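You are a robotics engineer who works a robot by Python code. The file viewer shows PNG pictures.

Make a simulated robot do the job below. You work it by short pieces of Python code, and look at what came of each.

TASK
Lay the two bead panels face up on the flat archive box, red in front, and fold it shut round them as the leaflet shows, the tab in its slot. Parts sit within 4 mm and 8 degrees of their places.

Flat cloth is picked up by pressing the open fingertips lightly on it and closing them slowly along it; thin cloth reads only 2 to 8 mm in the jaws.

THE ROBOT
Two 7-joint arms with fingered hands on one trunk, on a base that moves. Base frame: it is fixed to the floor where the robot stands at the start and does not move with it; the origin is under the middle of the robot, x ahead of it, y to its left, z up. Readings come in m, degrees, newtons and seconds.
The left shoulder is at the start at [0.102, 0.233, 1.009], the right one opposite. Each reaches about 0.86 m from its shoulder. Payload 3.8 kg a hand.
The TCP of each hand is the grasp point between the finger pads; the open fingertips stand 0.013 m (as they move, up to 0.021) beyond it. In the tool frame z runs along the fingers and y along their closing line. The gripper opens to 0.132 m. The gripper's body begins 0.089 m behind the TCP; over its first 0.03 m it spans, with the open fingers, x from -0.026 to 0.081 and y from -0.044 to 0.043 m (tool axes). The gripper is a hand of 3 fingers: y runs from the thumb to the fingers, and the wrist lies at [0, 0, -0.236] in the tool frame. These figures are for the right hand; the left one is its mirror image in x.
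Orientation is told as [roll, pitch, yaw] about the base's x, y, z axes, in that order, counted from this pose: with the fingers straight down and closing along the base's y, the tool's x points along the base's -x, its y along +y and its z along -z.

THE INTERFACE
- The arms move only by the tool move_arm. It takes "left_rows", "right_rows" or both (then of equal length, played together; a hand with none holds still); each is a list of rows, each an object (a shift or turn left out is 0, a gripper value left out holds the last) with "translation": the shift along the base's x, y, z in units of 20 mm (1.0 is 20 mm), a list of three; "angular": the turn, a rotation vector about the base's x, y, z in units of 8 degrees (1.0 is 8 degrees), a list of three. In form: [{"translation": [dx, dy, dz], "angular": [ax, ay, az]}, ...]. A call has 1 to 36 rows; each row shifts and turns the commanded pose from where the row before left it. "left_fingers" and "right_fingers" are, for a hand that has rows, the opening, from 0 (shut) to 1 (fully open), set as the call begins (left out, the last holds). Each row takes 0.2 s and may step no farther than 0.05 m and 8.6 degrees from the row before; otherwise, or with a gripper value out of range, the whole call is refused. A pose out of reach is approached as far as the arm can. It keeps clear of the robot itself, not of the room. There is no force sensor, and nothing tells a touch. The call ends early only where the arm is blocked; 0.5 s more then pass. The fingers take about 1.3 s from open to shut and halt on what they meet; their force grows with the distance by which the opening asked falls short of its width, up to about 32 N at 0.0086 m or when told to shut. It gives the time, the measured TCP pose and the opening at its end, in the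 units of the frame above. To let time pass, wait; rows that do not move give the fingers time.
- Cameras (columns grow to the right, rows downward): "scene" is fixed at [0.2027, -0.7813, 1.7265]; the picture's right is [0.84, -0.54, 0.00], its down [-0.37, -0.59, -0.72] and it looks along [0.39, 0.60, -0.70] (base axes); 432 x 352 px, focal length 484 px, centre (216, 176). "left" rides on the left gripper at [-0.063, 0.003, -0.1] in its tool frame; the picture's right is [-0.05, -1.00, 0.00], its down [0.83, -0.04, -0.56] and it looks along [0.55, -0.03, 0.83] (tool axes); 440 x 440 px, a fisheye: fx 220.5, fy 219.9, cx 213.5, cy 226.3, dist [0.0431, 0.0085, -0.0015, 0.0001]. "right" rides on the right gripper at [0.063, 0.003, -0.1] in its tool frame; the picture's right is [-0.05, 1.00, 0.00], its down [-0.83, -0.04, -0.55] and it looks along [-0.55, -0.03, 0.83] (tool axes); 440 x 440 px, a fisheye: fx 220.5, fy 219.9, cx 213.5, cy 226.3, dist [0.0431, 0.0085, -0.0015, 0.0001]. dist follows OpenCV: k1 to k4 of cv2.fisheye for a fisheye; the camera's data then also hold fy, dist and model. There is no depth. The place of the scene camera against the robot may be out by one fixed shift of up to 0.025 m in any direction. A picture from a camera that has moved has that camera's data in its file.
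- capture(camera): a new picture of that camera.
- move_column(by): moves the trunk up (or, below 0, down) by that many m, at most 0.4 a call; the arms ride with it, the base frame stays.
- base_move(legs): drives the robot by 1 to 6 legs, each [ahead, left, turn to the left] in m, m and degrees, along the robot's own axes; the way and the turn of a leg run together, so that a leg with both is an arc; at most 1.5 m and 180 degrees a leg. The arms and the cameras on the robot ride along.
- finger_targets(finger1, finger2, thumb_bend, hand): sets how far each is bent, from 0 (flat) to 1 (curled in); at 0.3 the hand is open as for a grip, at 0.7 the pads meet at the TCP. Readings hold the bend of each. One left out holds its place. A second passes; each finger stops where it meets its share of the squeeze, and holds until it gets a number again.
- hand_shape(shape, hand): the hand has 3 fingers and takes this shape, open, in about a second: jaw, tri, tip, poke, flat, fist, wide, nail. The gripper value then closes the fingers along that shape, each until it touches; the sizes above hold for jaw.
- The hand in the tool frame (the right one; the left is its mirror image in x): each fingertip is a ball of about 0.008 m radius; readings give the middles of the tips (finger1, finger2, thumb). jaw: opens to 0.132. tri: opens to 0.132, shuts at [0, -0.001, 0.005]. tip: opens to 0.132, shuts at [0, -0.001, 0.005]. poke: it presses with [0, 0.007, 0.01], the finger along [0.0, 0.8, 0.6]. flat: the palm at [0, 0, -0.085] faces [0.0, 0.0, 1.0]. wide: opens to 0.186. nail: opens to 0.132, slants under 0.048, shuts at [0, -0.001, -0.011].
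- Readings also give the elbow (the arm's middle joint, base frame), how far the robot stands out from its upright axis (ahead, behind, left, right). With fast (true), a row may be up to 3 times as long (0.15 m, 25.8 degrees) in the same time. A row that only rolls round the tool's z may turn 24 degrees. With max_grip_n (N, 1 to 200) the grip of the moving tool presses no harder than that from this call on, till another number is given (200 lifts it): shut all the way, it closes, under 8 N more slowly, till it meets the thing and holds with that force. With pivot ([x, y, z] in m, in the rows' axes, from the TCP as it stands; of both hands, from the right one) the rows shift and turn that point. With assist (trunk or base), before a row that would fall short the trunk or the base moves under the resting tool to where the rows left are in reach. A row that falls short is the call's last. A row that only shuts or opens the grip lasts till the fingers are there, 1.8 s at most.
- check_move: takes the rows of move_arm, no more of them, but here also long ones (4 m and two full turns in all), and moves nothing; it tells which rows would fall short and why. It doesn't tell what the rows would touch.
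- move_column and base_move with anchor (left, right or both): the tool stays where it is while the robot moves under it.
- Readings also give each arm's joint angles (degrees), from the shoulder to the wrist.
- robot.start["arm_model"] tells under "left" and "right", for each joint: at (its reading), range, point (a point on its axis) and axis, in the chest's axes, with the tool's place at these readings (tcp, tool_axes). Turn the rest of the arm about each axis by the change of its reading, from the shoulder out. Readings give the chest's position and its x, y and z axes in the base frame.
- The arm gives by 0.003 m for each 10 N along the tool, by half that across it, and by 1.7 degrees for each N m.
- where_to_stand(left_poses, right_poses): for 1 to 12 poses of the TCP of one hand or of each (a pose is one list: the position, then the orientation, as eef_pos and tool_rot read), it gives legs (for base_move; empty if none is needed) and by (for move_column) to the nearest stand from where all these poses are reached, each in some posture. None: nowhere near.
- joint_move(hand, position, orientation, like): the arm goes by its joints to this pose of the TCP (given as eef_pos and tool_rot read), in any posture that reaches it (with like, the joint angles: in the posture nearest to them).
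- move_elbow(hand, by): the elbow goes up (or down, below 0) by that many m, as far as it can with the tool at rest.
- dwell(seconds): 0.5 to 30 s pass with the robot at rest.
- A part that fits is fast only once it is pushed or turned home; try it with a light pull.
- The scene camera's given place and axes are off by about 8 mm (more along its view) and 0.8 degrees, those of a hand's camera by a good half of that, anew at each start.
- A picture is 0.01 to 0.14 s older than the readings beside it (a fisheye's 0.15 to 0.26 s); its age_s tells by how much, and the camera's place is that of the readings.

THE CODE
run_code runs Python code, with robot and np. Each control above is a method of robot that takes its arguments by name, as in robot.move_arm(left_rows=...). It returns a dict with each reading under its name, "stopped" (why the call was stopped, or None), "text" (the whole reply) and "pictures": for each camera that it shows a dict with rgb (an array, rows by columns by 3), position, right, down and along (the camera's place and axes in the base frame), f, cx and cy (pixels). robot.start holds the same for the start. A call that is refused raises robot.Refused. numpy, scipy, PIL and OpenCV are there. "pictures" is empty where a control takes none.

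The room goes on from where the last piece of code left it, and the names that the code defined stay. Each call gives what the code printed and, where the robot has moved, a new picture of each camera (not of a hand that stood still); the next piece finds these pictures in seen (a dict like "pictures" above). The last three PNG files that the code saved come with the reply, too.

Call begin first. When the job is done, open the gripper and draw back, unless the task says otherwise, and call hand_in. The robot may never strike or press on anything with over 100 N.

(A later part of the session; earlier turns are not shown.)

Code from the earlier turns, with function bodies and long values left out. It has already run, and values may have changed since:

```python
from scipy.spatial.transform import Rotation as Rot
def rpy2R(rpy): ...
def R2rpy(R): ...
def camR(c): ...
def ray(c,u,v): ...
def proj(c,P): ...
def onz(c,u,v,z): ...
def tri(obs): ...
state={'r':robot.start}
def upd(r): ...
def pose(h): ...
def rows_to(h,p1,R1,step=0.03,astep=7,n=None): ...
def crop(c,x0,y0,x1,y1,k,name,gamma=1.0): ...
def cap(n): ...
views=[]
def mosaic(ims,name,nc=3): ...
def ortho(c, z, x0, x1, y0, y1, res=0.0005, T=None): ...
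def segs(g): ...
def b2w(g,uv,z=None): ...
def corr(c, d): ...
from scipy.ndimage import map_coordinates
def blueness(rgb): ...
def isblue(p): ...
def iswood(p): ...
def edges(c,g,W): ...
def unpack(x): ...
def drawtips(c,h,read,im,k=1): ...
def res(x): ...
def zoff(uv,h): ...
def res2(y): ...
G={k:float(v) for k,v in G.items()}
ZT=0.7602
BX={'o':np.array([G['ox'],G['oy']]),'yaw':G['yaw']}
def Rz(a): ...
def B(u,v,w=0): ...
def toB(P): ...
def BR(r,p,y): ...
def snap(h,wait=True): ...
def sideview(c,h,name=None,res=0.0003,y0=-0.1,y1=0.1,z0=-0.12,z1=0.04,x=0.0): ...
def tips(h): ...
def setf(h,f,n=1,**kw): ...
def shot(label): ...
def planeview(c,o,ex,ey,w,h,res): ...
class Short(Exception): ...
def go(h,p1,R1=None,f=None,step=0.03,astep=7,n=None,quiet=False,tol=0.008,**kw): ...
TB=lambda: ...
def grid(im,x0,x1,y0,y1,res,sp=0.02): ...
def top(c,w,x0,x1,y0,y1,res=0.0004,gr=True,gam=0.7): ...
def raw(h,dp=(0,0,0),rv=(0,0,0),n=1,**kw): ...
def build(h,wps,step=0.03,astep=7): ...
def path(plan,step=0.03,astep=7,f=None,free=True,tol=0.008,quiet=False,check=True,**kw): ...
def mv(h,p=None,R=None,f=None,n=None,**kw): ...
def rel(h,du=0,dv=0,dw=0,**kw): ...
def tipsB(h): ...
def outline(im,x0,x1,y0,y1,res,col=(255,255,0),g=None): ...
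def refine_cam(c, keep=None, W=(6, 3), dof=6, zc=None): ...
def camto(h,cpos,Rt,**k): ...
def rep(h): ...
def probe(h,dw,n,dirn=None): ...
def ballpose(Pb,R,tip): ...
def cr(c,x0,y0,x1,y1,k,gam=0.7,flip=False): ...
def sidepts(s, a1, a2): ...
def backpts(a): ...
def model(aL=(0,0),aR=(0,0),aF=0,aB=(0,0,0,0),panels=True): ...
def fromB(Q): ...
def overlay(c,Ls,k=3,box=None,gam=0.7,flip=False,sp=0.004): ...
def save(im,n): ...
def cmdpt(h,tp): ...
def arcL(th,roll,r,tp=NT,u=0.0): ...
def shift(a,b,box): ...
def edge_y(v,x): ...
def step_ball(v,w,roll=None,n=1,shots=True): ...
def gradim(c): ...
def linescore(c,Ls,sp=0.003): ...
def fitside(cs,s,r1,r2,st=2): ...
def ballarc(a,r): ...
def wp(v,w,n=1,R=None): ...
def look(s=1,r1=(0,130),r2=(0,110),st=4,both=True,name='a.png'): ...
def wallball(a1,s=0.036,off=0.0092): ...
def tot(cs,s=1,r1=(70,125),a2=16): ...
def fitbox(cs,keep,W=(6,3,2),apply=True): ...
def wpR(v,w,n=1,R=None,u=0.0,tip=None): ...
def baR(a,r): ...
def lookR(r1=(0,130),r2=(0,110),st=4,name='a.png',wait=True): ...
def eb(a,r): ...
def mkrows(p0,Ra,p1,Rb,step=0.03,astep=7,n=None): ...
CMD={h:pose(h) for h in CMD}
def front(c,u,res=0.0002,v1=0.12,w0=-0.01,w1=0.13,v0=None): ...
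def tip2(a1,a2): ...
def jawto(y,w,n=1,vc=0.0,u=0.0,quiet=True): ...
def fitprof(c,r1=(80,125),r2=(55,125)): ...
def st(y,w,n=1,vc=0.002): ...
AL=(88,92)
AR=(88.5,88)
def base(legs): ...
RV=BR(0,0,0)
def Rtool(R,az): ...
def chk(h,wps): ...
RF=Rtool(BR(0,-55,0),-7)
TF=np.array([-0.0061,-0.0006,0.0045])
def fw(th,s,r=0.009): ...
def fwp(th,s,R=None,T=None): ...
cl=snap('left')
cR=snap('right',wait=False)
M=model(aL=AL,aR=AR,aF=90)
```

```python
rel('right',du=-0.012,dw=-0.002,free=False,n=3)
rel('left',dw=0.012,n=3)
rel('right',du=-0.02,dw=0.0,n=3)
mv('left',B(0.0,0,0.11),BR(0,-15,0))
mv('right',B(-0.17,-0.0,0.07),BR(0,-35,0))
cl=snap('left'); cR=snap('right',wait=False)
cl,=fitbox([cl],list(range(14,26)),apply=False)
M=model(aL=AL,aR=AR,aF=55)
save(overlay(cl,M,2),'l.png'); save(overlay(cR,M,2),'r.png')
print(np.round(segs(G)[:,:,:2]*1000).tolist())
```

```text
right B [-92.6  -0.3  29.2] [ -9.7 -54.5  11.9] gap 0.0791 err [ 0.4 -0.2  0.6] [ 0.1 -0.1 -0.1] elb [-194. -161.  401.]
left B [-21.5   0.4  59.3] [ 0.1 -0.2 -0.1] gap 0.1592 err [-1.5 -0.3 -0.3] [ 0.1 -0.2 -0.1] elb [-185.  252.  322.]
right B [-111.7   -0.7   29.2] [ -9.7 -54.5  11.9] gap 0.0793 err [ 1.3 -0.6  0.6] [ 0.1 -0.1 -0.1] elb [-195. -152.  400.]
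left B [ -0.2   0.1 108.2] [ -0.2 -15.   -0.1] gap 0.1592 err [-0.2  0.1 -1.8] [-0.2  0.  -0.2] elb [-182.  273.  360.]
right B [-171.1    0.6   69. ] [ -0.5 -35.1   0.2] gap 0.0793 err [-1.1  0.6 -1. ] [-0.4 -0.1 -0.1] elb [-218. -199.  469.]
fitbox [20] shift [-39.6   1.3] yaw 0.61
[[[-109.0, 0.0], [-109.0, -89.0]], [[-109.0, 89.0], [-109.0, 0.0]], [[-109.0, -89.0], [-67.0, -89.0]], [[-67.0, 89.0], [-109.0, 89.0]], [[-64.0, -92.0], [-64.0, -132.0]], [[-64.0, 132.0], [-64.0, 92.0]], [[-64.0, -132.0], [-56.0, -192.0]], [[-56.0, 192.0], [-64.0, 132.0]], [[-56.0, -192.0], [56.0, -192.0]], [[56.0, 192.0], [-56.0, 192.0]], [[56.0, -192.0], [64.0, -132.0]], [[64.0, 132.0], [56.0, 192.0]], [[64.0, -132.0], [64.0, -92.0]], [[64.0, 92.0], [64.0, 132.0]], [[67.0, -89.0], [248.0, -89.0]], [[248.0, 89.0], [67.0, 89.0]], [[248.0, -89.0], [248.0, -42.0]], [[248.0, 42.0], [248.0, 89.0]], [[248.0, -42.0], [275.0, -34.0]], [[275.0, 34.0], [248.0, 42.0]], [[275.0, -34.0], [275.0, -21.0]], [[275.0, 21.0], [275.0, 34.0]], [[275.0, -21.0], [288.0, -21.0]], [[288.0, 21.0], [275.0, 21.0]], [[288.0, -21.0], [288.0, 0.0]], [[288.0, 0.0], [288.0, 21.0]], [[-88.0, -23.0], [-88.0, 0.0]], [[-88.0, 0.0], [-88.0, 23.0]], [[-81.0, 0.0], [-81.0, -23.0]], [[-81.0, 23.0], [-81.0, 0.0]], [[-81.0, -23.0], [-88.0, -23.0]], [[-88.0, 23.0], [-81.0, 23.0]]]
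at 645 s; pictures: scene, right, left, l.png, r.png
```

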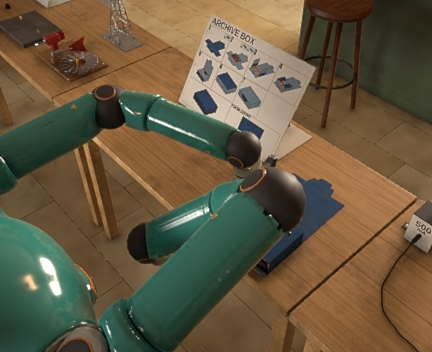

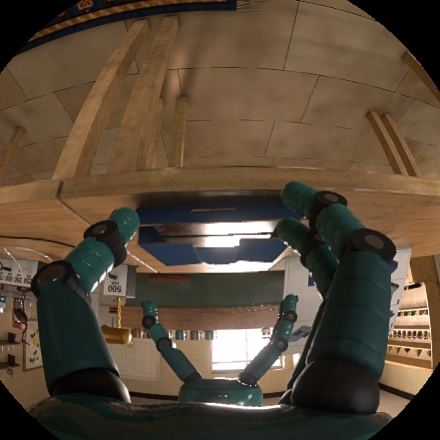

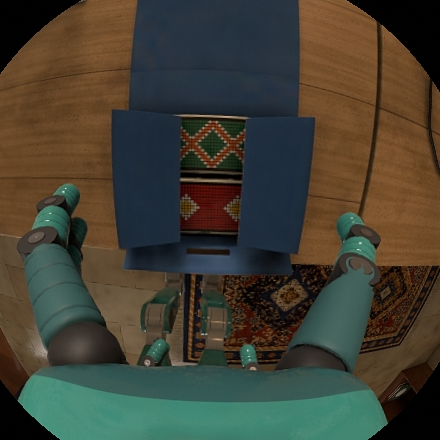

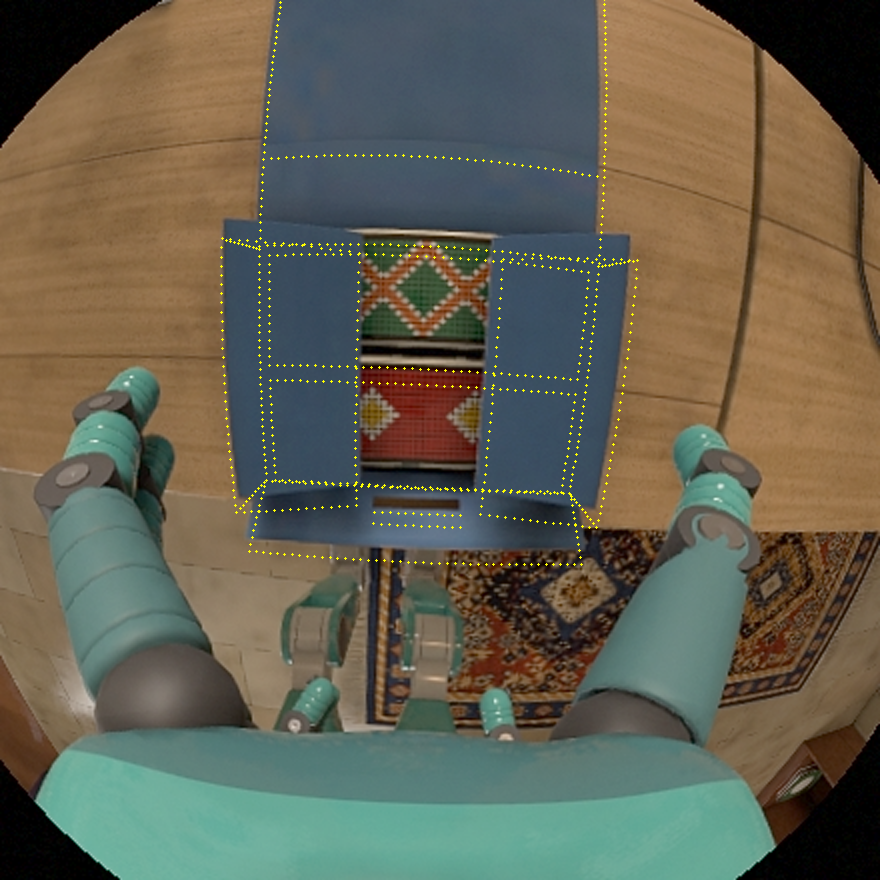

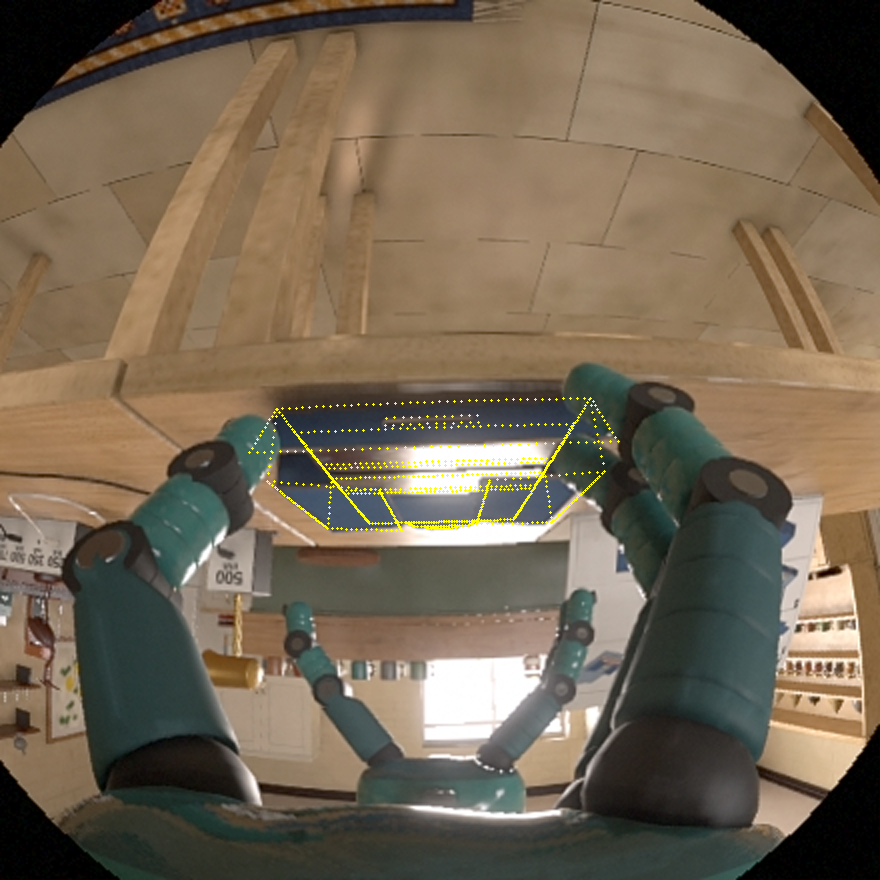

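```python
from scipy.optimize import minimize
from scipy.ndimage import gaussian_filter
ST=dict(du=0,dv=0,dy=0,L1=88,L2=92,R1=88.5,R2=88,F=50,b=0,l=0,t=0,tab=0)
def parts(s):
    P={}
    for k,sg,a in (('L',1,(s['L1'],s['L2'])),('R',-1,(s['R1'],s['R2']))):
        q=sidepts(sg,*a); P[k+'flap']=q[[1,2,3,4,1]]; P[k+'wf']=q[[0,1]]; P[k+'wb']=q[[4,5]]; P[k+'wbot']=q[[0,5]]
    cf,sf=np.cos(np.radians(s['F'])),np.sin(np.radians(s['F'])); F=lambda d,v:[-0.0648-d*cf,v,0.001+d*sf]
    P['front']=np.array([F(0,0.0885),F(0.0447,0.0885),F(0.0447,-0.0885),F(0,-0.0885)]); P['fbot']=np.array([F(0,0.0885),F(0,-0.0885)])
    P['slot']=np.array([F(0.0163,0.0234),F(0.0236,0.0234),F(0.0236,-0.0234),F(0.0163,-0.0234),F(0.0163,0.0234)])
    ps=backpts((s['b'],s['l'],s['t'],s['tab'])); V=lambda i,v:[ps[i][0],v,ps[i][1]]
    for k,sg in (('L',1),('R',-1)):
        P['back'+k]=np.array([V(0,sg*0.0885),V(1,sg*0.0885)]); P['lid'+k]=np.array([V(1,sg*0.0885),V(2,sg*0.0885),V(2,sg*0.0423)])
        P['tongue'+k]=np.array([V(2,sg*0.0423),V(3,sg*0.0343),V(3,sg*0.0206)])
    P['tab']=np.array([V(3,0.0206),V(4,0.0195),V(4,-0.0195),V(3,-0.0206)])
    P['lcrease']=np.array([V(1,0.0885),V(1,-0.0885)]); P['tcrease']=np.array([V(2,0.0423),V(2,-0.0423)]); P['tabcrease']=np.array([V(3,0.0206),V(3,-0.0206)]); P['bcrease']=np.array([V(0,0.0885),V(0,-0.0885)])
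    Rm=Rz(s['dy']); return {k:v@Rm.T+np.array([s['du'],s['dv'],0])/1000 for k,v in P.items()}
def grads(c,sig):
    key='g%.1f'%sig
    if key not in c:
        im=255*(c['rgb']/255.)**0.6
        c[key]=[(gaussian_filter(im[...,i],sig,order=(0,1)),gaussian_filter(im[...,i],sig,order=(1,0))) for i in range(3)]
    return c[key]
def lsc(c,Ls,sig,sp=0.003):
    A=[];D=[]
    for l in Ls:
        for p,q in zip(l[:-1],l[1:]):
            n=max(2,int(round(np.linalg.norm(q-p)/sp))); t=(np.arange(n)+0.5)/n; A.append(p+t[:,None]*(q-p)); D.append(np.tile((q-p)/np.linalg.norm(q-p),(n,1)))
    A=np.vstack(A);D=np.vstack(D); uv=proj(c,fromB(A)); t=proj(c,fromB(A+0.0005*D))-uv; t/=np.linalg.norm(t,axis=1)[:,None]+1e-9
    s=0
    for gx,gy in grads(c,sig):
        s=s+(map_coordinates(gx,uv.T[::-1],order=1)*t[:,1]-map_coordinates(gy,uv.T[::-1],order=1)*t[:,0])**2
    return np.sqrt(np.sqrt(s)+0.5).sum()
def fitst(cs,names,keys,s0=None,sigs=(2.5,1.5,0.8)):
    s=dict(ST if s0 is None else s0)
    if not isinstance(names[0],(list,tuple)): names=[names]*len(cs)
    for sig in sigs:
        def f(x):
            s2=dict(s); s2.update(zip(keys,x)); P=parts(s2); return -sum(lsc(c,[P[n] for n in nm],sig) for c,nm in zip(cs,names))
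        x0=np.array([s[k] for k in keys],float)
        sim=np.vstack([x0]+[x0+np.eye(len(keys))[i]*sig*(0.3 if keys[i]=='dy' else 0.7 if keys[i] in('du','dv') else 1.5) for i in range(len(keys))])
        r=minimize(f,x0,method='Nelder-Mead',options=dict(initial_simplex=sim,xatol=0.05,fatol=0.02,maxiter=900)); s.update(zip(keys,map(float,r.x)))
    print({k:round(s[k],1) for k in keys}); return s
def commit(s):
    BX['o']=B(s['du']/1000,s['dv']/1000)[:2]; BX['yaw']+=s['dy']; ST.update(s); ST.update(du=0,dv=0,dy=0)
def ov(c,s=None,names=None,k=2,box=None,flip=False,**kw):
    P=parts(ST if s is None else s); return overlay(c,[P[n] for n in (names or P)],k,box,flip=flip,**kw)
cl=views[-2]
s=fitst([cl],['Lflap','Rflap','front','slot','backL','backR','lidL','lidR'],['du','dv','dy','L1','L2','R1','R2','F'],dict(ST,du=10,dy=0.6,dv=0.5,L1=90,R1=91))
save(ov(cl,s,k=4,box=(90,60,340,300)),'l.png')
```

```text
{'du': 10.0, 'dv': 1.6, 'dy': 0.7, 'L1': 91.9, 'L2': 90.7, 'R1': 91.8, 'R2': 89.6, 'F': 51.7}
at 645 s; pictures: l.png
```

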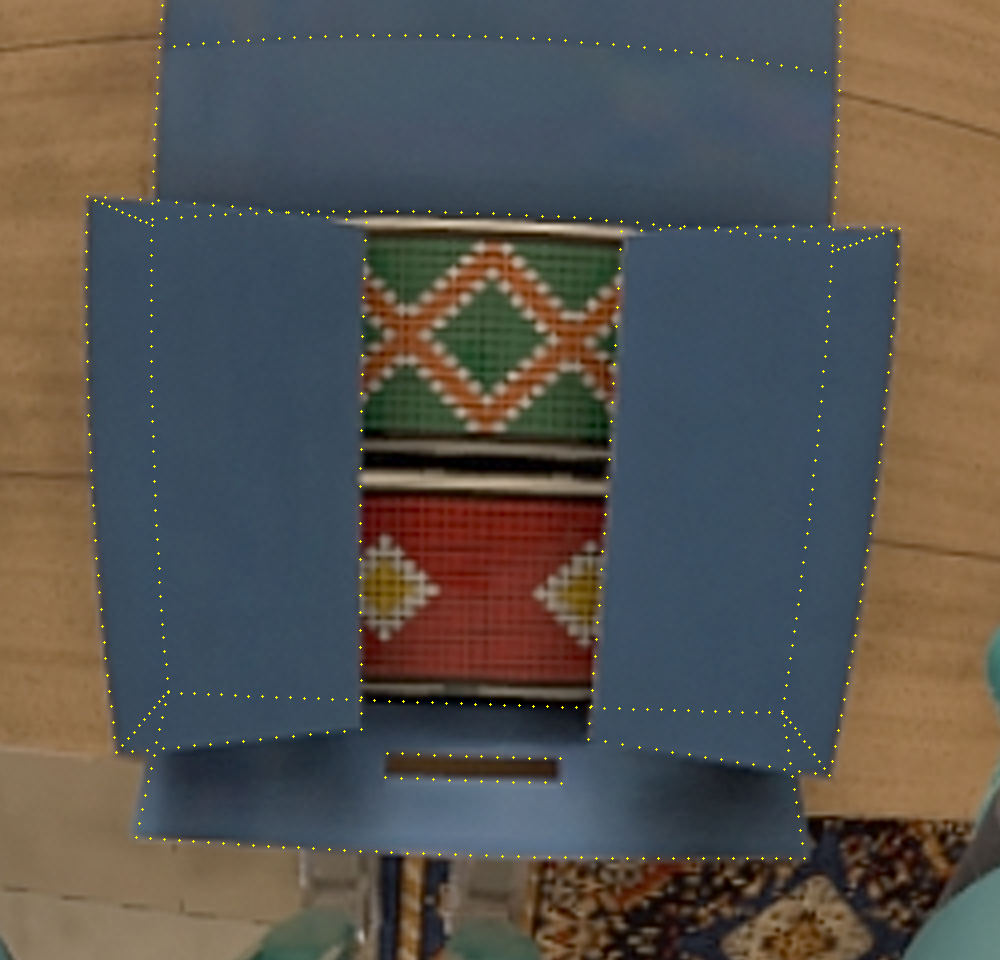

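```python
commit(s)
def Rax(y,z):
    y=np.array(y,float);z=np.array(z,float); z/=np.linalg.norm(z); y=y-z*(y@z); y/=np.linalg.norm(y)
    return Rz(BX['yaw'])@np.stack([np.cross(y,z),y,z],1)
a=np.radians(41); RN=Rax([0,-np.cos(a),-np.sin(a)],[0,np.sin(a),-np.cos(a)])
print(R2rpy(Rz(-BX['yaw'])@RN))
mv('left',B(-0.04,0.02,0.13),BR(0,-10,0))
mv('right',B(-0.12,-0.20,0.14),BR(0,-10,-45))
mv('right',B(-0.05,-0.22,0.14),BR(0,0,-110))
P=lambda p,R:list(map(float,p))+list(map(float,R2rpy(R)))
print(robot.where_to_stand(left_poses=[P(B(0.095,0,0.012),BR(0,0,0))],right_poses=[P(B(0.2,-0.055,0.04),RN),P(B(0.24,-0.03,0.05),RN)])['text'][:400])
```

```text
[-41.   0. 180.]
left B [-40.4  19.7 131. ] [  0.1 -10.2   0.2] gap 0.1592 err [-0.4 -0.3  1. ] [ 0.1 -0.2  0.3] elb [-189.  299.  368.]
right B [-121.3 -201.5  139.4] [  0.1  -9.6 -44.7] gap 0.0793 err [-1.3 -1.5 -0.6] [0.4 0.2 0.4] elb [-334. -385.  474.]
right B [ -48.  -220.   140.9] [   0.1    0.2 -109.9] gap 0.0793 err [2.  0.  0.9] [ 0.2 -0.2  0.1] elb [-301. -358.  464.]
legs: [[0.375, 0.15, 0.0]]
by: 0.0
at 651 s; pictures: scene, right, left
```

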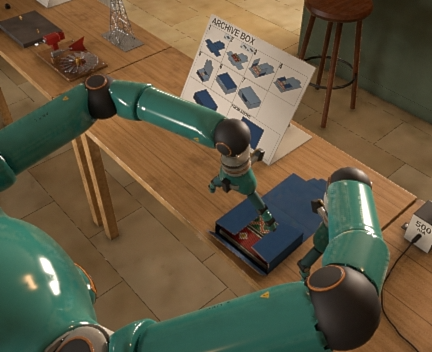

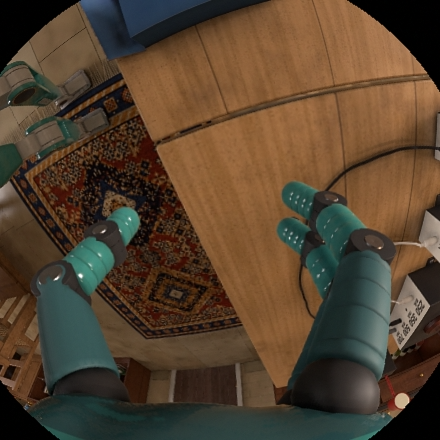

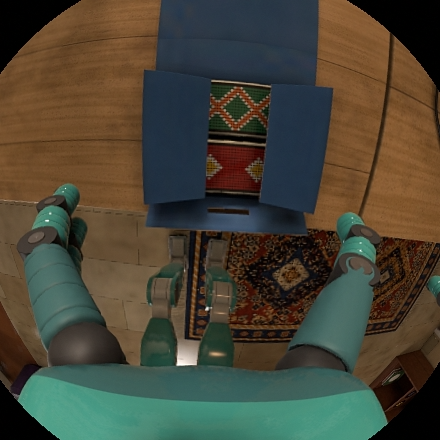

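```python
def wts(L=None,Rr=None):
    a={}
    if L: a['left_poses']=[P(*x) for x in L]
    if Rr: a['right_poses']=[P(*x) for x in Rr]
    return robot.where_to_stand(**a)['text'].replace('\n',' ')[:120]
print('L',wts(L=[(B(0.095,0,0.012),BR(0,0,0))]))
print('L15',wts(L=[(B(0.095,0,0.012),BR(0,-12,0))]))
def Rzb(a,R): return Rz(a)@R
def Ryb(a,R): return Rz(BX['yaw'])@Rot.from_euler('y',a,degrees=True).as_matrix()@Rz(-BX['yaw'])@R
def Rxb(a,R): return Rz(BX['yaw'])@Rot.from_euler('x',a,degrees=True).as_matrix()@Rz(-BX['yaw'])@R
for u in (0.15,0.18,0.21):
    for yw in (0,-15,-30):
        print(u,yw,wts(Rr=[(B(u,-0.055,0.035),Rzb(yw,RN))]))
print(state['r']['robot x, y, heading'],toB([0.0841,-0.2573,ZT]), state['r']['stands out'])
```

```text
L legs: [[0.375, 0.15, 0.0]] by: 0.0
L15 legs: [[0.225, 0.15, 0.0], [0.0, 0.0, -15.0]] by: 0.0
0.15 0 legs: [[0.225, 0.15, 0.0]] by: 0.0
0.15 -15 legs: [[0.225, 0.15, 0.0]] by: 0.0
0.15 -30 legs: [[0.15, 0.15, 0.0]] by: 0.0
0.18 0 legs: [[0.225, 0.15, 0.0]] by: -0.1
0.18 -15 legs: [[0.225, 0.15, 0.0]] by: 0.0
0.18 -30 legs: [[0.225, 0.15, 0.0]] by: 0.0
0.21 0 legs: [[0.3, 0.15, 0.0]] by: 0.0
0.21 -15 legs: [[0.225, 0.15, 0.0]] by: -0.1
0.21 -30 legs: [[0.225, 0.15, 0.0]] by: 0.0
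[0.0839, -0.2573, 10.1] [-0.6032  0.0702  0.    ] [0.637, 0.28, 0.314, 0.5]
at 651 s; pictures: scene
```

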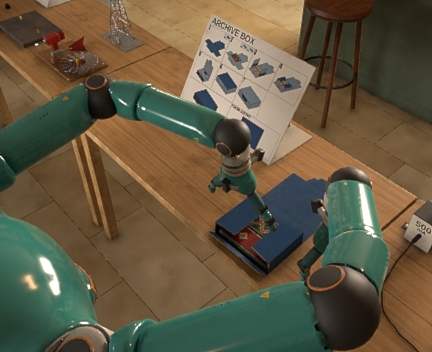

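```python
mv('right',B(-0.07,-0.20,0.15),Rxb(-10,BR(0,0,-150)))
base([[0.18,0,0]])
print(chk('left',[(B(0.097,0,0.08),BR(0,-8,0)),(B(0.097,0,0.010),BR(0,-8,0))])[:300])
for u in (0.17,0.2,0.23):
    print(u,chk('right',[(B(u,-0.1,0.1),RN),(B(u,-0.06,0.035),RN),(B(u,-0.06,0.1),RN)])[:300])
```

```text
right B [ -69.8 -201.6  150.5] [   8.6   -5.1 -150.5] gap 0.0793 err [ 0.2 -1.6  0.5] [ 0.   0.1 -0.1] elb [-289. -336.  483.]
left B [141.5  16.5 131.2] [  0.2 -10.1   0.2] gap 0.1592 err [0. 0. 0.] [0. 0. 0.] elb [ -8. 294. 372.]
right B [ 111.1 -204.9  149.9] [   8.6   -5.1 -150.4] gap 0.0793 err [0. 0. 0.] [0. 0. 0.] elb [-108. -340.  480.]
[0.2642, -0.2276, 10.0]
every row is in reach
left fingertips at the last pose, as now bent (base frame): [[0.778, -0.102, 0.773], [0.754, -0.105, 0.771], [0.801, -0.275, 0.774]]
0.17 every row is in reach
right fingertips at the last pose, as now bent (base frame): [[0.886, -0.261, 0.825], [0.862, -0.264, 0.825], [0.86, -0.192, 0.89]]
0.2 every row is in reach
right fingertips at the last pose, as now bent (base frame): [[0.915, -0.255, 0.825], [0.892, -0.258, 0.825], [0.889, -0.186, 0.89]]
0.23 every row is in reach
right fingertips at the last pose, as now bent (base frame): [[0.945, -0.249, 0.825], [0.921, -0.252, 0.825], [0.919, -0.18, 0.89]]
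at 654 s; pictures: scene, right, left
```

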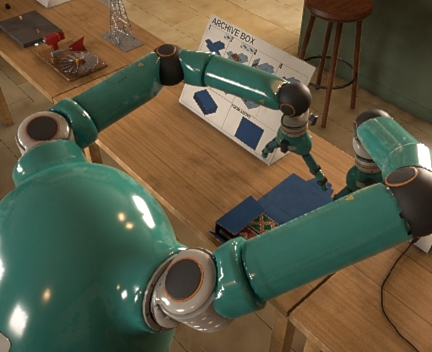

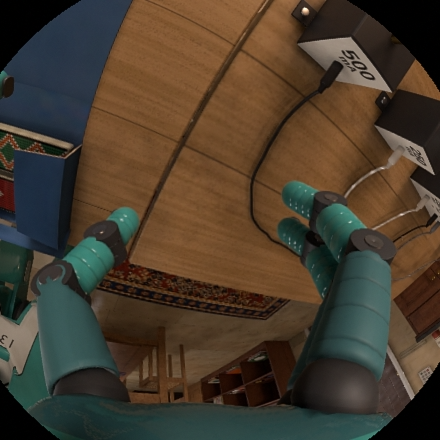

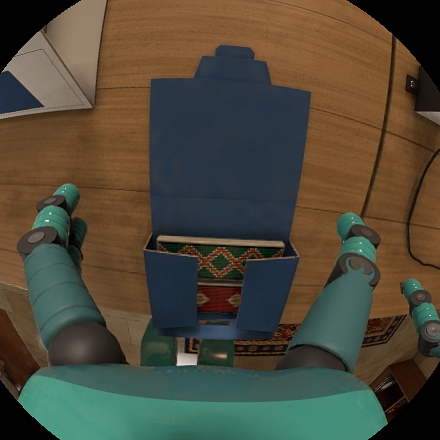

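```python
cl=snap('left')
s=fitst([cl],['Lflap','Rflap','backL','backR','lidL','lidR','tongueL','tongueR','tab'],['du','dv','dy'])
cl2,=fitbox([cl],list(range(14,26)),apply=True)
upd(robot.hand_shape(shape='jaw',hand='left')); setf('left',0.8)
FT=np.array([0,0.0472,0.005])
RLH=BR(0,-3,0)
mv('left',B(0.098,0.005,0.08),RLH)
mv('right',ballpose(B(0.2,-0.12,0.08),RN,FT),RN)
mv('right',ballpose(B(0.222,-0.105,0.02),RN,FT),RN)
mv('left',B(0.098,0.005,0.025),RLH)
print((tipsB('left')*1000).round(1)); print((tipsB('right')*1000).round(1))
cl=snap('left'); cR=snap('right',wait=False)
save(ov(cl),'l.png'); save(ov(cR),'r.png')
```

```text
{'du': -2.1, 'dv': -1.3, 'dy': -0.0}
fitbox [66] shift [-1.5 -1.4] yaw -0.03
left B [98.6  4.2 78.9] [-0.1 -3.1  0.1] gap 0.1053 err [ 0.6 -0.8 -1.1] [-0.1 -0.1  0.1] elb [ -2. 291. 340.]
right B [199.4 -87.9 113.5] [ -41.    -0.2 -179.9] gap 0.0793 err [-0.6 -0.2 -1.2] [-0.   0.2  0. ] elb [ -73. -351.  358.]
right B [222.4 -72.8  56.1] [ -41.    -0.2 -179.8] gap 0.0793 err [ 0.4 -0.2  1.4] [-0.   0.2  0.1] elb [ -51. -323.  305.]
left B [97.2  2.9 24.6] [-0.2 -3.1  0.1] gap 0.1053 err [-0.8 -2.1 -0.4] [-0.2 -0.1  0.1] elb [ -1. 288. 306.]
[[109.   64.3  20.2]
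 [ 85.6  64.   19.6]
 [ 96.7 -58.8  20.5]]
[[ 234.1 -105.6   20.8]
 [ 209.4 -103.1   21.1]
 [ 220.9  -32.6   85.5]]
at 663 s; pictures: scene, right, left, l.png, r.png
```

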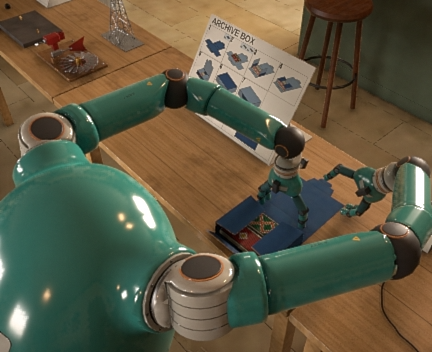

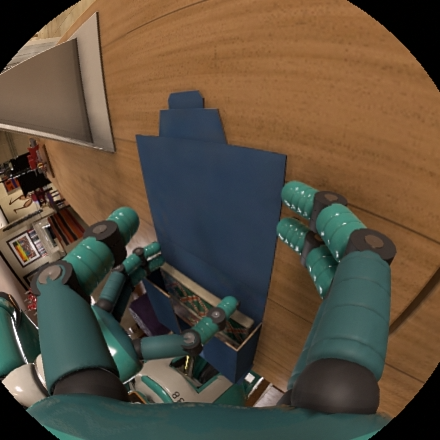

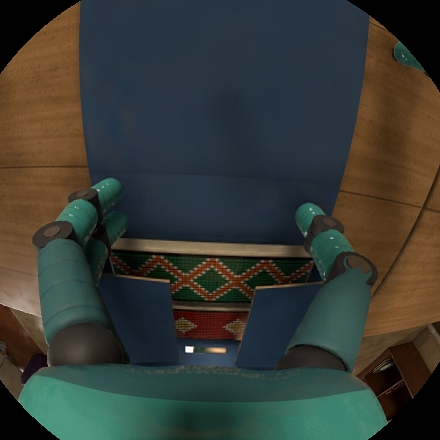

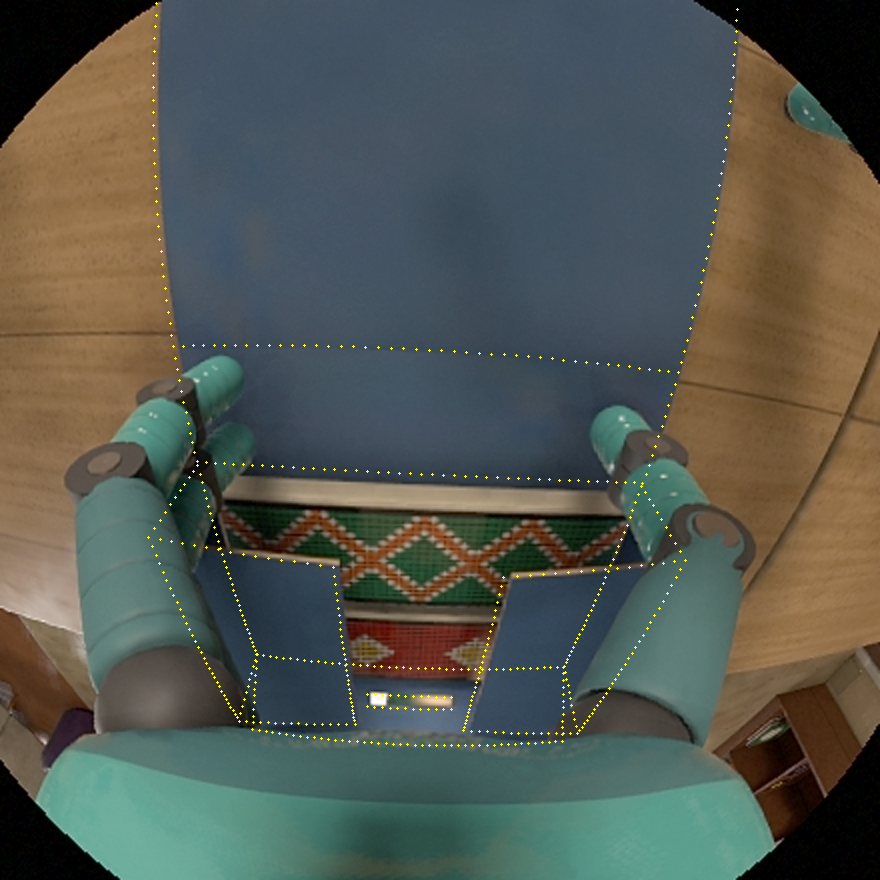

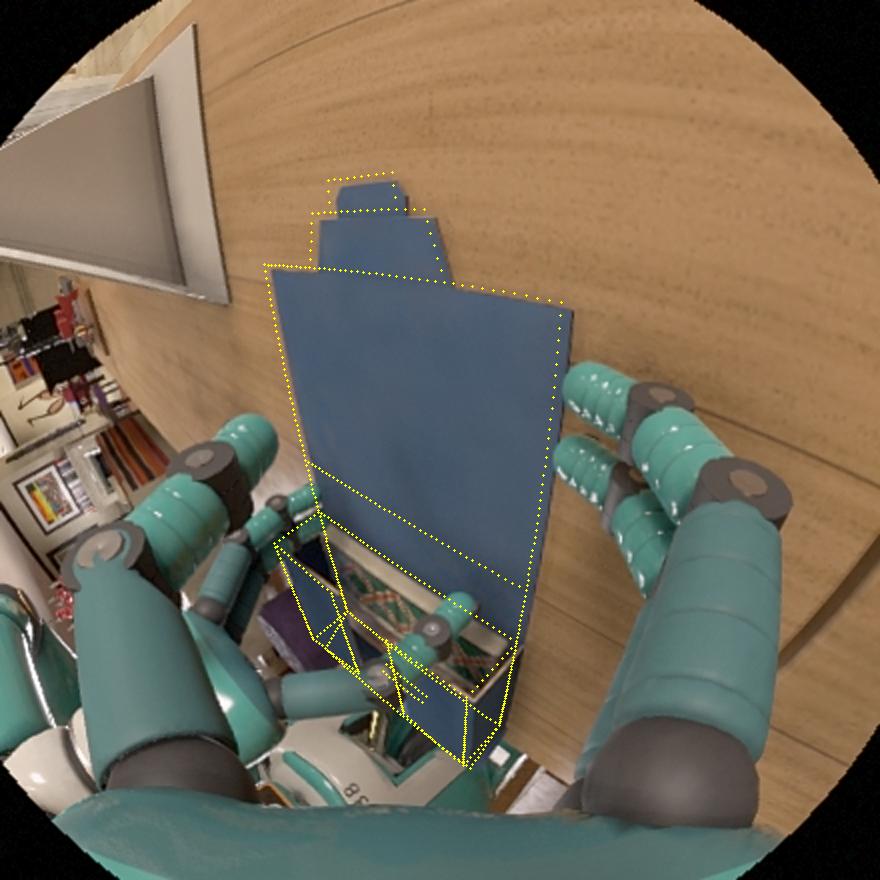

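```python
mv('left',B(0.098,0.005,0.017),RLH)
probe('left',-0.002,3)
mv('right',ballpose(B(0.222,-0.105,0.012),RN,FT),RN)
probe('right',-0.0015,4)
print((tipsB('right')*1000).round(1))
cR=snap('right')
s=fitst([cR],['lidL','lidR','tongueL','tongueR','tab'],['du','dv','dy'])
save(ov(cR,s),'r.png')
```

```text
left B [97.7  4.5 17.8] [-0.3 -3.  -0. ] gap 0.1053 err [-0.3 -0.5  0.8] [-0.3  0.  -0.1] elb [ -4. 288. 302.]
cmd [97.9  4.8 15.3] err [-0.7 -0.7  0.7] [-0.1  0.  -0. ] tips [[61.4, 4.8], [61.1, 4.2], [-61.7, 4.3]] [0.38, 0.38, 0.38]
cmd [97.9  4.8 13.3] err [-0.7 -1.   2.2] [ 0.2 -0.1  0.1] tips [[61.4, 4.8], [61.1, 4.2], [-61.7, 4.3]] [0.38, 0.38, 0.38]
cmd [97.9  4.8 11.3] err [ 0.3 -0.4  4.8] [ 0.4 -0.  -0. ] tips [[61.4, 4.8], [61.1, 4.2], [-61.7, 4.3]] [0.38, 0.38, 0.38]
right B [222.  -72.2  49.7] [ -41.    -0.2 -179.8] gap 0.0793 err [-0.   0.4  3. ] [-0.   0.2  0.1] elb [ -52. -321.  299.]
cmd [222.  -72.5  46.3] err [ 0.  -0.   0.2] [-0.   0.1  0.1] tips [[48.5, 5.1], [46.4, 6.6], [-49.1, 4.2]] [0.46, 0.46, 0.46]
cmd [222.  -72.5  44.8] err [0.8 0.1 0.3] [-0.   0.1  0.1] tips [[48.5, 5.1], [46.4, 6.6], [-49.1, 4.2]] [0.46, 0.46, 0.46]
cmd [222.  -72.5  43.3] err [ 0.7  0.  -0.6] [ 0.  0. -0.] tips [[46.7, 4.7], [46.4, 6.6], [-49.1, 4.2]] [0.46, 0.46, 0.46]
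cmd [222.  -72.5  41.8] err [ 0.3 -1.2  0.3] [0.1 0.1 0.1] tips [[46.7, 4.7], [47.1, 5.5], [-49.1, 4.2]] [0.47, 0.46, 0.46]
[[ 234.6 -105.8    7.8]
 [ 210.2 -105.6    7. ]
 [ 221.9  -34.    71.2]]
{'du': -0.8, 'dv': -4.6, 'dy': 0.2}
at 669 s; pictures: scene, right, left, r.png
```

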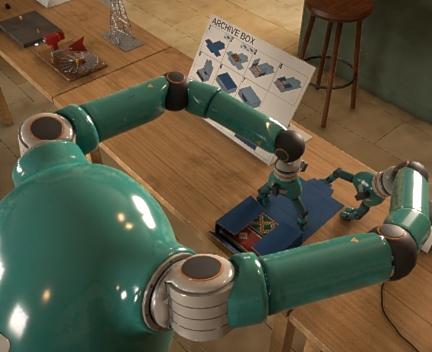

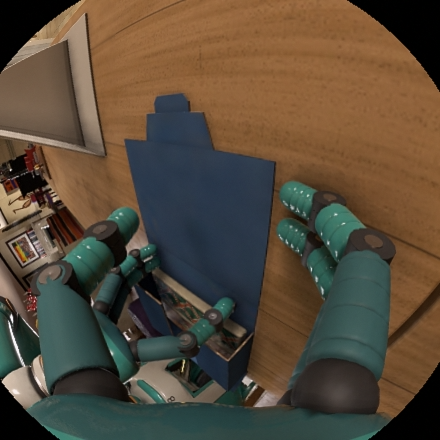

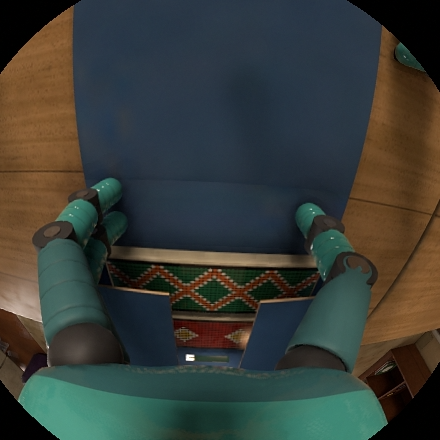

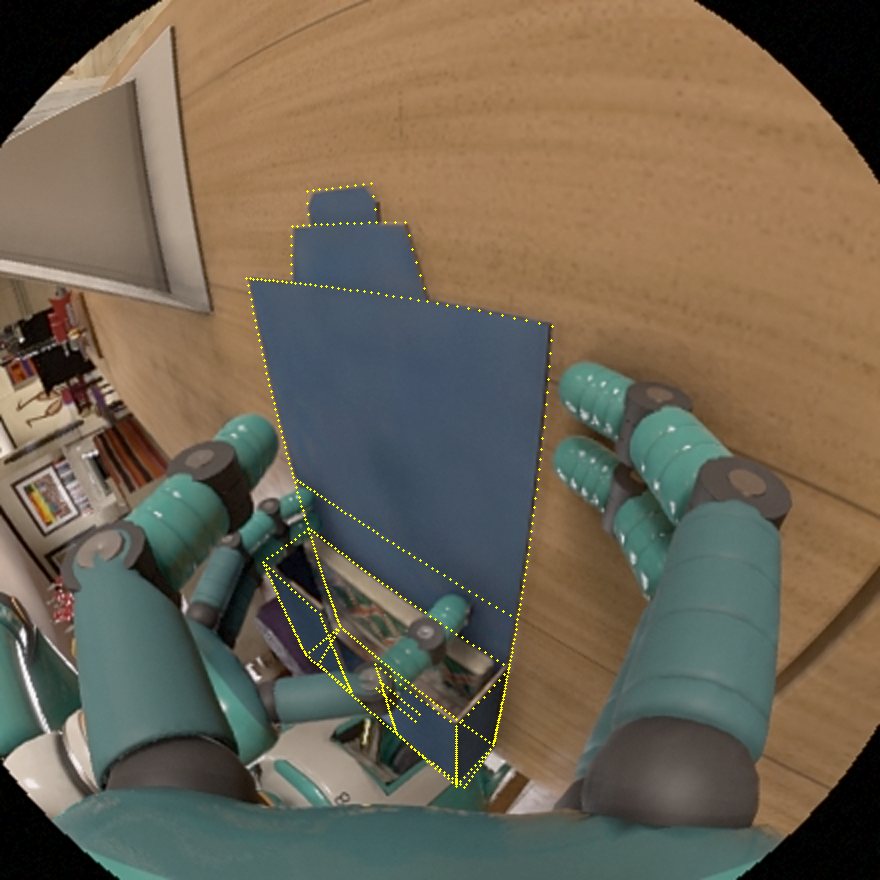

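```python
mv('right',ballpose(B(0.222,-0.103,0.0062),RN,FT),RN,free=False)
probe('right',0,6,dirn=[0,0.0016,0])
print((tipsB('right')*1000).round(1))
cR=snap('right')
s=fitst([cR],['lidL','lidR','tongueL','tongueR','tab'],['du','dv','dy'],s)
save(ov(cR,s,k=4,box=(130,80,380,330)),'r.png')
```

```text
right B [223.7 -71.7  43. ] [ -40.4    0.2 -179.9] gap 0.0787 err [ 1.7 -1.   2.1] [-0.6 -0.2  0. ] elb [ -52. -317.  298.]
cmd [222.  -69.1  40.9] err [ 1.4 -0.7  2.9] [-0.5 -0.1 -0.1] tips [[48.3, 4.4], [47.9, 5.0], [-49.1, 4.2]] [0.46, 0.46, 0.46]
cmd [222.  -67.5  40.9] err [ 0.9 -1.8  2.2] [-0.4 -0.4 -0.1] tips [[48.3, 4.4], [47.9, 5.0], [-49.1, 4.2]] [0.46, 0.46, 0.46]
cmd [222.  -65.9  40.9] err [ 1.6 -1.9  1.5] [-0.4 -0.3 -0.1] tips [[48.3, 4.4], [47.9, 5.0], [-49.1, 4.2]] [0.46, 0.46, 0.46]
cmd [222.  -64.3  40.9] err [ 0.9 -2.5  1.9] [-0.5 -0.4 -0.2] tips [[48.3, 4.4], [47.1, 4.4], [-49.1, 4.2]] [0.46, 0.46, 0.46]
cmd [222.  -62.7  40.9] err [ 0.6 -2.2  2.5] [-0.3 -0.3  0. ] tips [[48.3, 4.4], [48.2, 5.2], [-49.1, 4.2]] [0.46, 0.46, 0.46]
cmd [222.  -61.1  40.9] err [ 0.9 -2.4  1.5] [-0.3 -0.3  0. ] tips [[48.3, 4.4], [46.7, 5.0], [-49.1, 4.2]] [0.46, 0.46, 0.46]
[[235.6 -97.2   7.6]
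 [211.2 -95.6   8.1]
 [222.2 -23.5  71.2]]
{'du': -1.3, 'dv': -3.9, 'dy': 0.1}
at 675 s; pictures: scene, right, r.png
```

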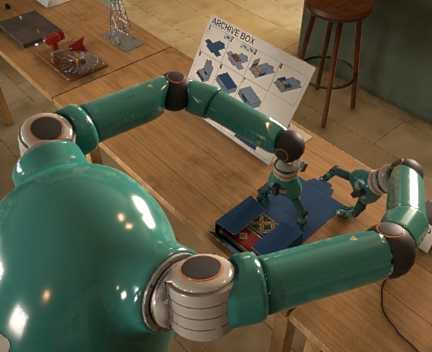

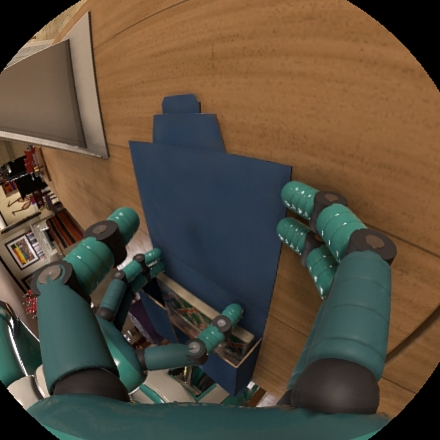

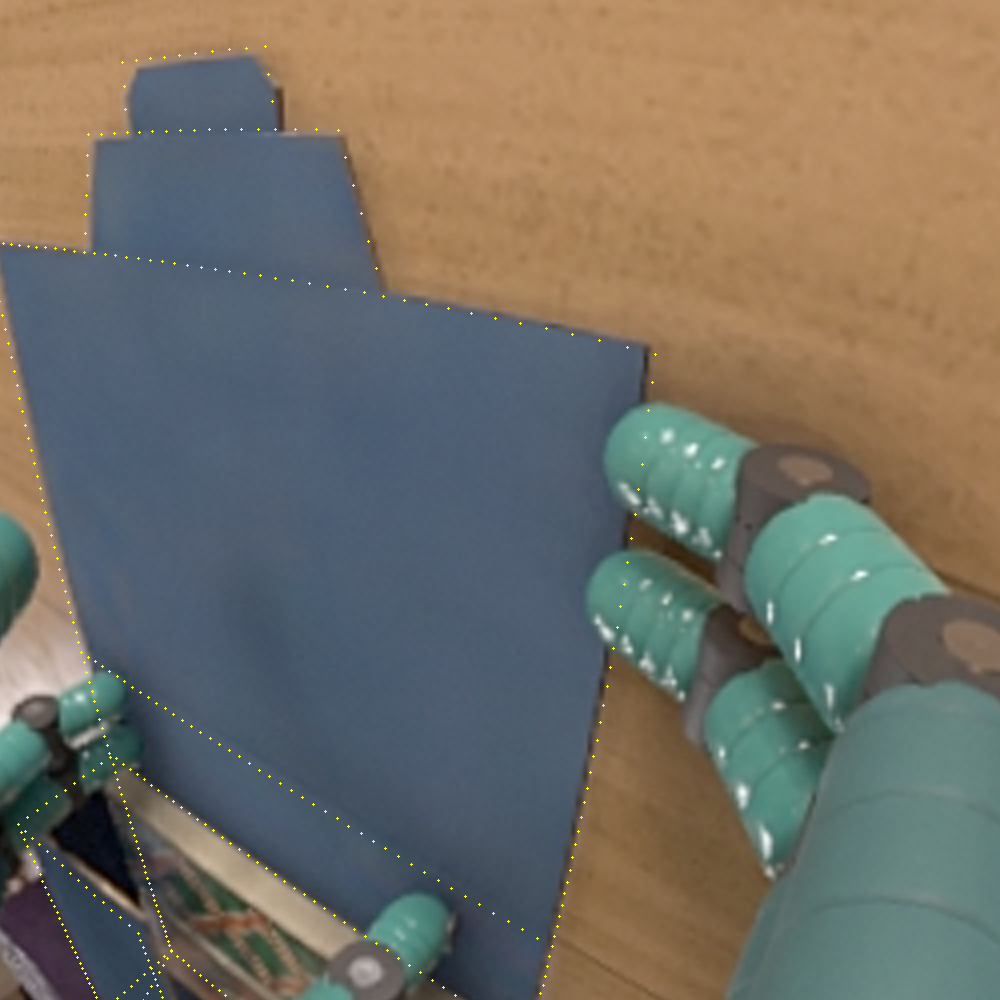

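```python
probe('right',0,2,dirn=[0,0.0012,0])
def about(p,R,c,a):
    # rotate pose about axis along v through c=(u,w); a>0 folds toward the box (far side goes up)
    Q=Ryb(-a,np.eye(3)); C=B(c[0],0,c[1]); return C+Q@(p-C),Q@R
p0,R0=CMD['right']; LC=(0.1132,0.001)
path({'right':[about(p0,R0,LC,a)+(1,) for a in (1.5,3,5,7.5,10)]},free=False)
cR=snap('right'); print((tips('right')*1000).round(1))
s=fitst([cR],['lidL','lidR','tongueL','tongueR','tab'],['du','dv','dy','l'],dict(s,l=8))
save(ov(cR,s,k=3,box=(100,50,400,350)),'r.png')
```

```text
cmd [222.  -59.9  40.9] err [ 0.7 -2.4  2. ] [-0.3 -0.2 -0.1] tips [[48.3, 4.4], [48.0, 5.4], [-49.1, 4.2]] [0.46, 0.46, 0.46]
cmd [222.  -58.7  40.9] err [ 0.6 -1.6  1.8] [-0.5 -0.1 -0.1] tips [[48.3, 4.4], [48.0, 5.4], [-49.1, 4.2]] [0.46, 0.46, 0.46]
right B [214.2 -58.   58.9] [-41.   10.2 180. ] gap 0.0805 err [ 0.8  0.6 -0.3] [  33.6   59.2 -155. ] elb [ -71. -355.  315.]
[[ 12.5  48.3   4.4]
 [-12.7  48.    5.4]
 [ -0.4 -49.1   4.2]]
{'du': 4.0, 'dv': -2.8, 'dy': -1.8, 'l': 22.9}
at 678 s; pictures: scene, right, r.png
```

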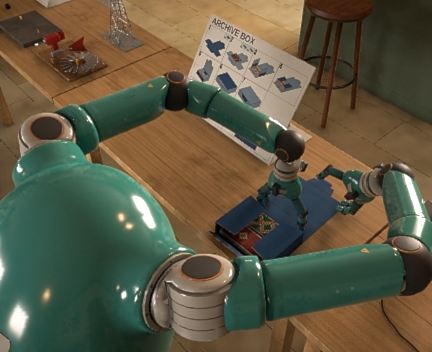

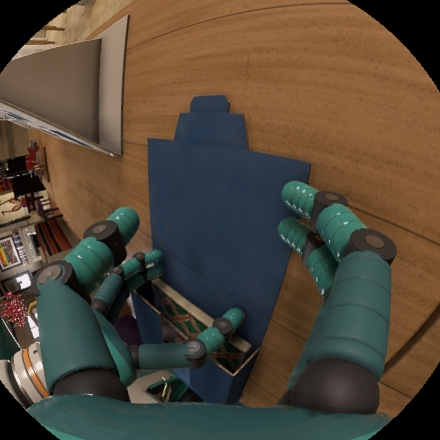

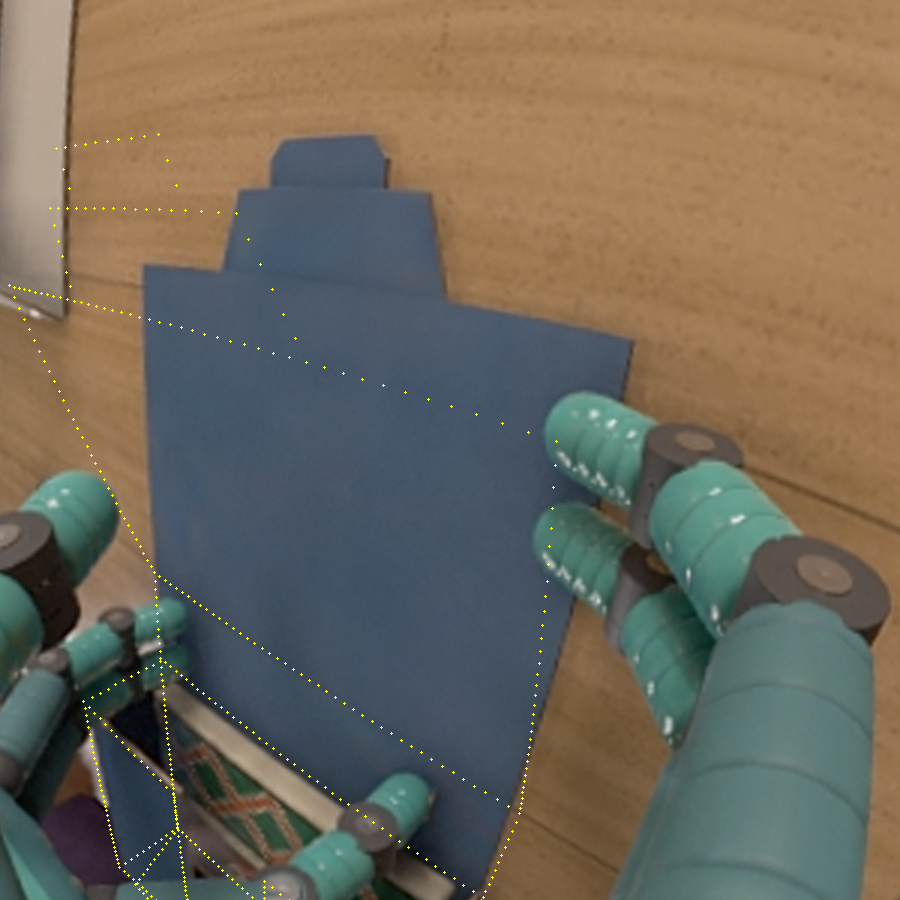

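```python
print(CMD['right'][1], np.linalg.det(CMD['right'][1])); print(pose('right')[1]); print(state['r']['right_tool_rot'])
rep('right')
```

```text
[[ 0.9652  0.2617 -0.002 ]
 [ 0.1958 -0.7171  0.669 ]
 [ 0.1736 -0.646  -0.7433]] 1.0000000000000007
[[-0.8933 -0.3367  0.2977]
 [-0.3315  0.9409  0.0696]
 [-0.3036 -0.0365 -0.9521]]
[-41.0, 10.3, -168.7]
right B [213.8 -57.8  58.5] [-41.   10.3 179.9] gap 0.0805 err [ 0.4  0.8 -0.7] [  33.8   59.2 -155. ] elb [ -68. -354.  313.]
at 678 s; pictures: none, as the robot has not moved
```

```python
R0=np.diag([-1.,1,-1]); rep('right'); rep('left')
mv('right',ballpose(B(0.222,-0.104,0.018),RN,FT),RN,step=0.01)
mv('right',ballpose(B(0.222,-0.102,0.0062),RN,FT),RN,free=False,step=0.005)
mv('right',ballpose(B(0.222,-0.094,0.0062),RN,FT),RN,free=False,step=0.003)
probe('right',0,6,dirn=[0,0.0013,0])
print((tipsB('right')*1000).round(1))
cR=snap('right'); cl=snap('left',wait=False)
s=fitst([cR],['lidL','lidR','tongueL','tongueR','tab'],['du','dv','dy'],dict(ST,dv=-3))
save(ov(cR,s,k=4,box=(130,80,380,330)),'r.png'); save(ov(cl),'l.png')
```

```text
right B [213.8 -57.8  58.5] [-41.   10.3 179.9] gap 0.0805 err [ 0.4  0.8 -0.7] [ 0.  -0.3 -0.2] elb [ -68. -354.  313.]
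left B [97.6  5.2 15.1] [ 0.4 -2.8  0.1] gap 0.1058 err [-0.3  0.3  3.8] [0.5 0.2 0.1] elb [ -1. 282. 303.]
right B [222.9 -70.1  51.7] [-41.1  -0.2 180. ] gap 0.0805 err [ 0.9  1.6 -1. ] [ 0.1  0.2 -0.1] elb [ -51. -318.  302.]
right B [223.2 -69.6  41.2] [-40.9   0.1 179.8] gap 0.0785 err [1.2 0.  0.3] [-0.1 -0.1 -0.3] elb [ -52. -321.  293.]
right B [222.9 -62.5  42.9] [-40.7   0.2 179.7] gap 0.08 err [ 0.9 -0.9  2. ] [-0.3 -0.2 -0.4] elb [ -53. -318.  301.]
cmd [222.  -60.4  40.9] err [ 1.  -2.5  2.7] [-0.3 -0.1 -0.3] tips [[47.4, 5.5], [47.9, 6.0], [-49.1, 4.2]] [0.46, 0.46, 0.46]
cmd [222.  -59.1  40.9] err [ 2.2 -1.7  2.7] [-0.3 -0.2 -0.3] tips [[48.1, 4.9], [47.8, 5.2], [-49.1, 4.2]] [0.46, 0.46, 0.46]
cmd [222.  -57.8  40.9] err [ 3.5 -2.4  2.9] [-0.3 -0.1 -0.4] tips [[48.1, 4.9], [48.4, 6.0], [-49.1, 4.2]] [0.46, 0.45, 0.46]
cmd [222.  -56.5  40.9] err [ 3.4 -4.   3.1] [-0.4 -0.1 -0.4] tips [[48.1, 4.9], [48.0, 3.9], [-49.1, 4.2]] [0.46, 0.46, 0.46]
cmd [222.  -55.2  40.9] err [ 2.2 -4.8  2.4] [-0.6 -0.2 -0.4] tips [[48.1, 4.9], [48.0, 3.9], [-49.1, 4.2]] [0.46, 0.46, 0.46]
cmd [222.  -53.9  40.9] err [ 1.6 -3.8  2.3] [-0.6 -0.3 -0.4] tips [[48.1, 4.9], [48.0, 3.9], [-49.1, 4.2]] [0.46, 0.46, 0.46]
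[[235.9 -91.2   8.4]
 [211.9 -91.6   9.1]
 [223.3 -17.6  71.8]]
{'du': -1.7, 'dv': -4.1, 'dy': 0.2}
at 685 s; pictures: scene, right, r.png, l.png
```

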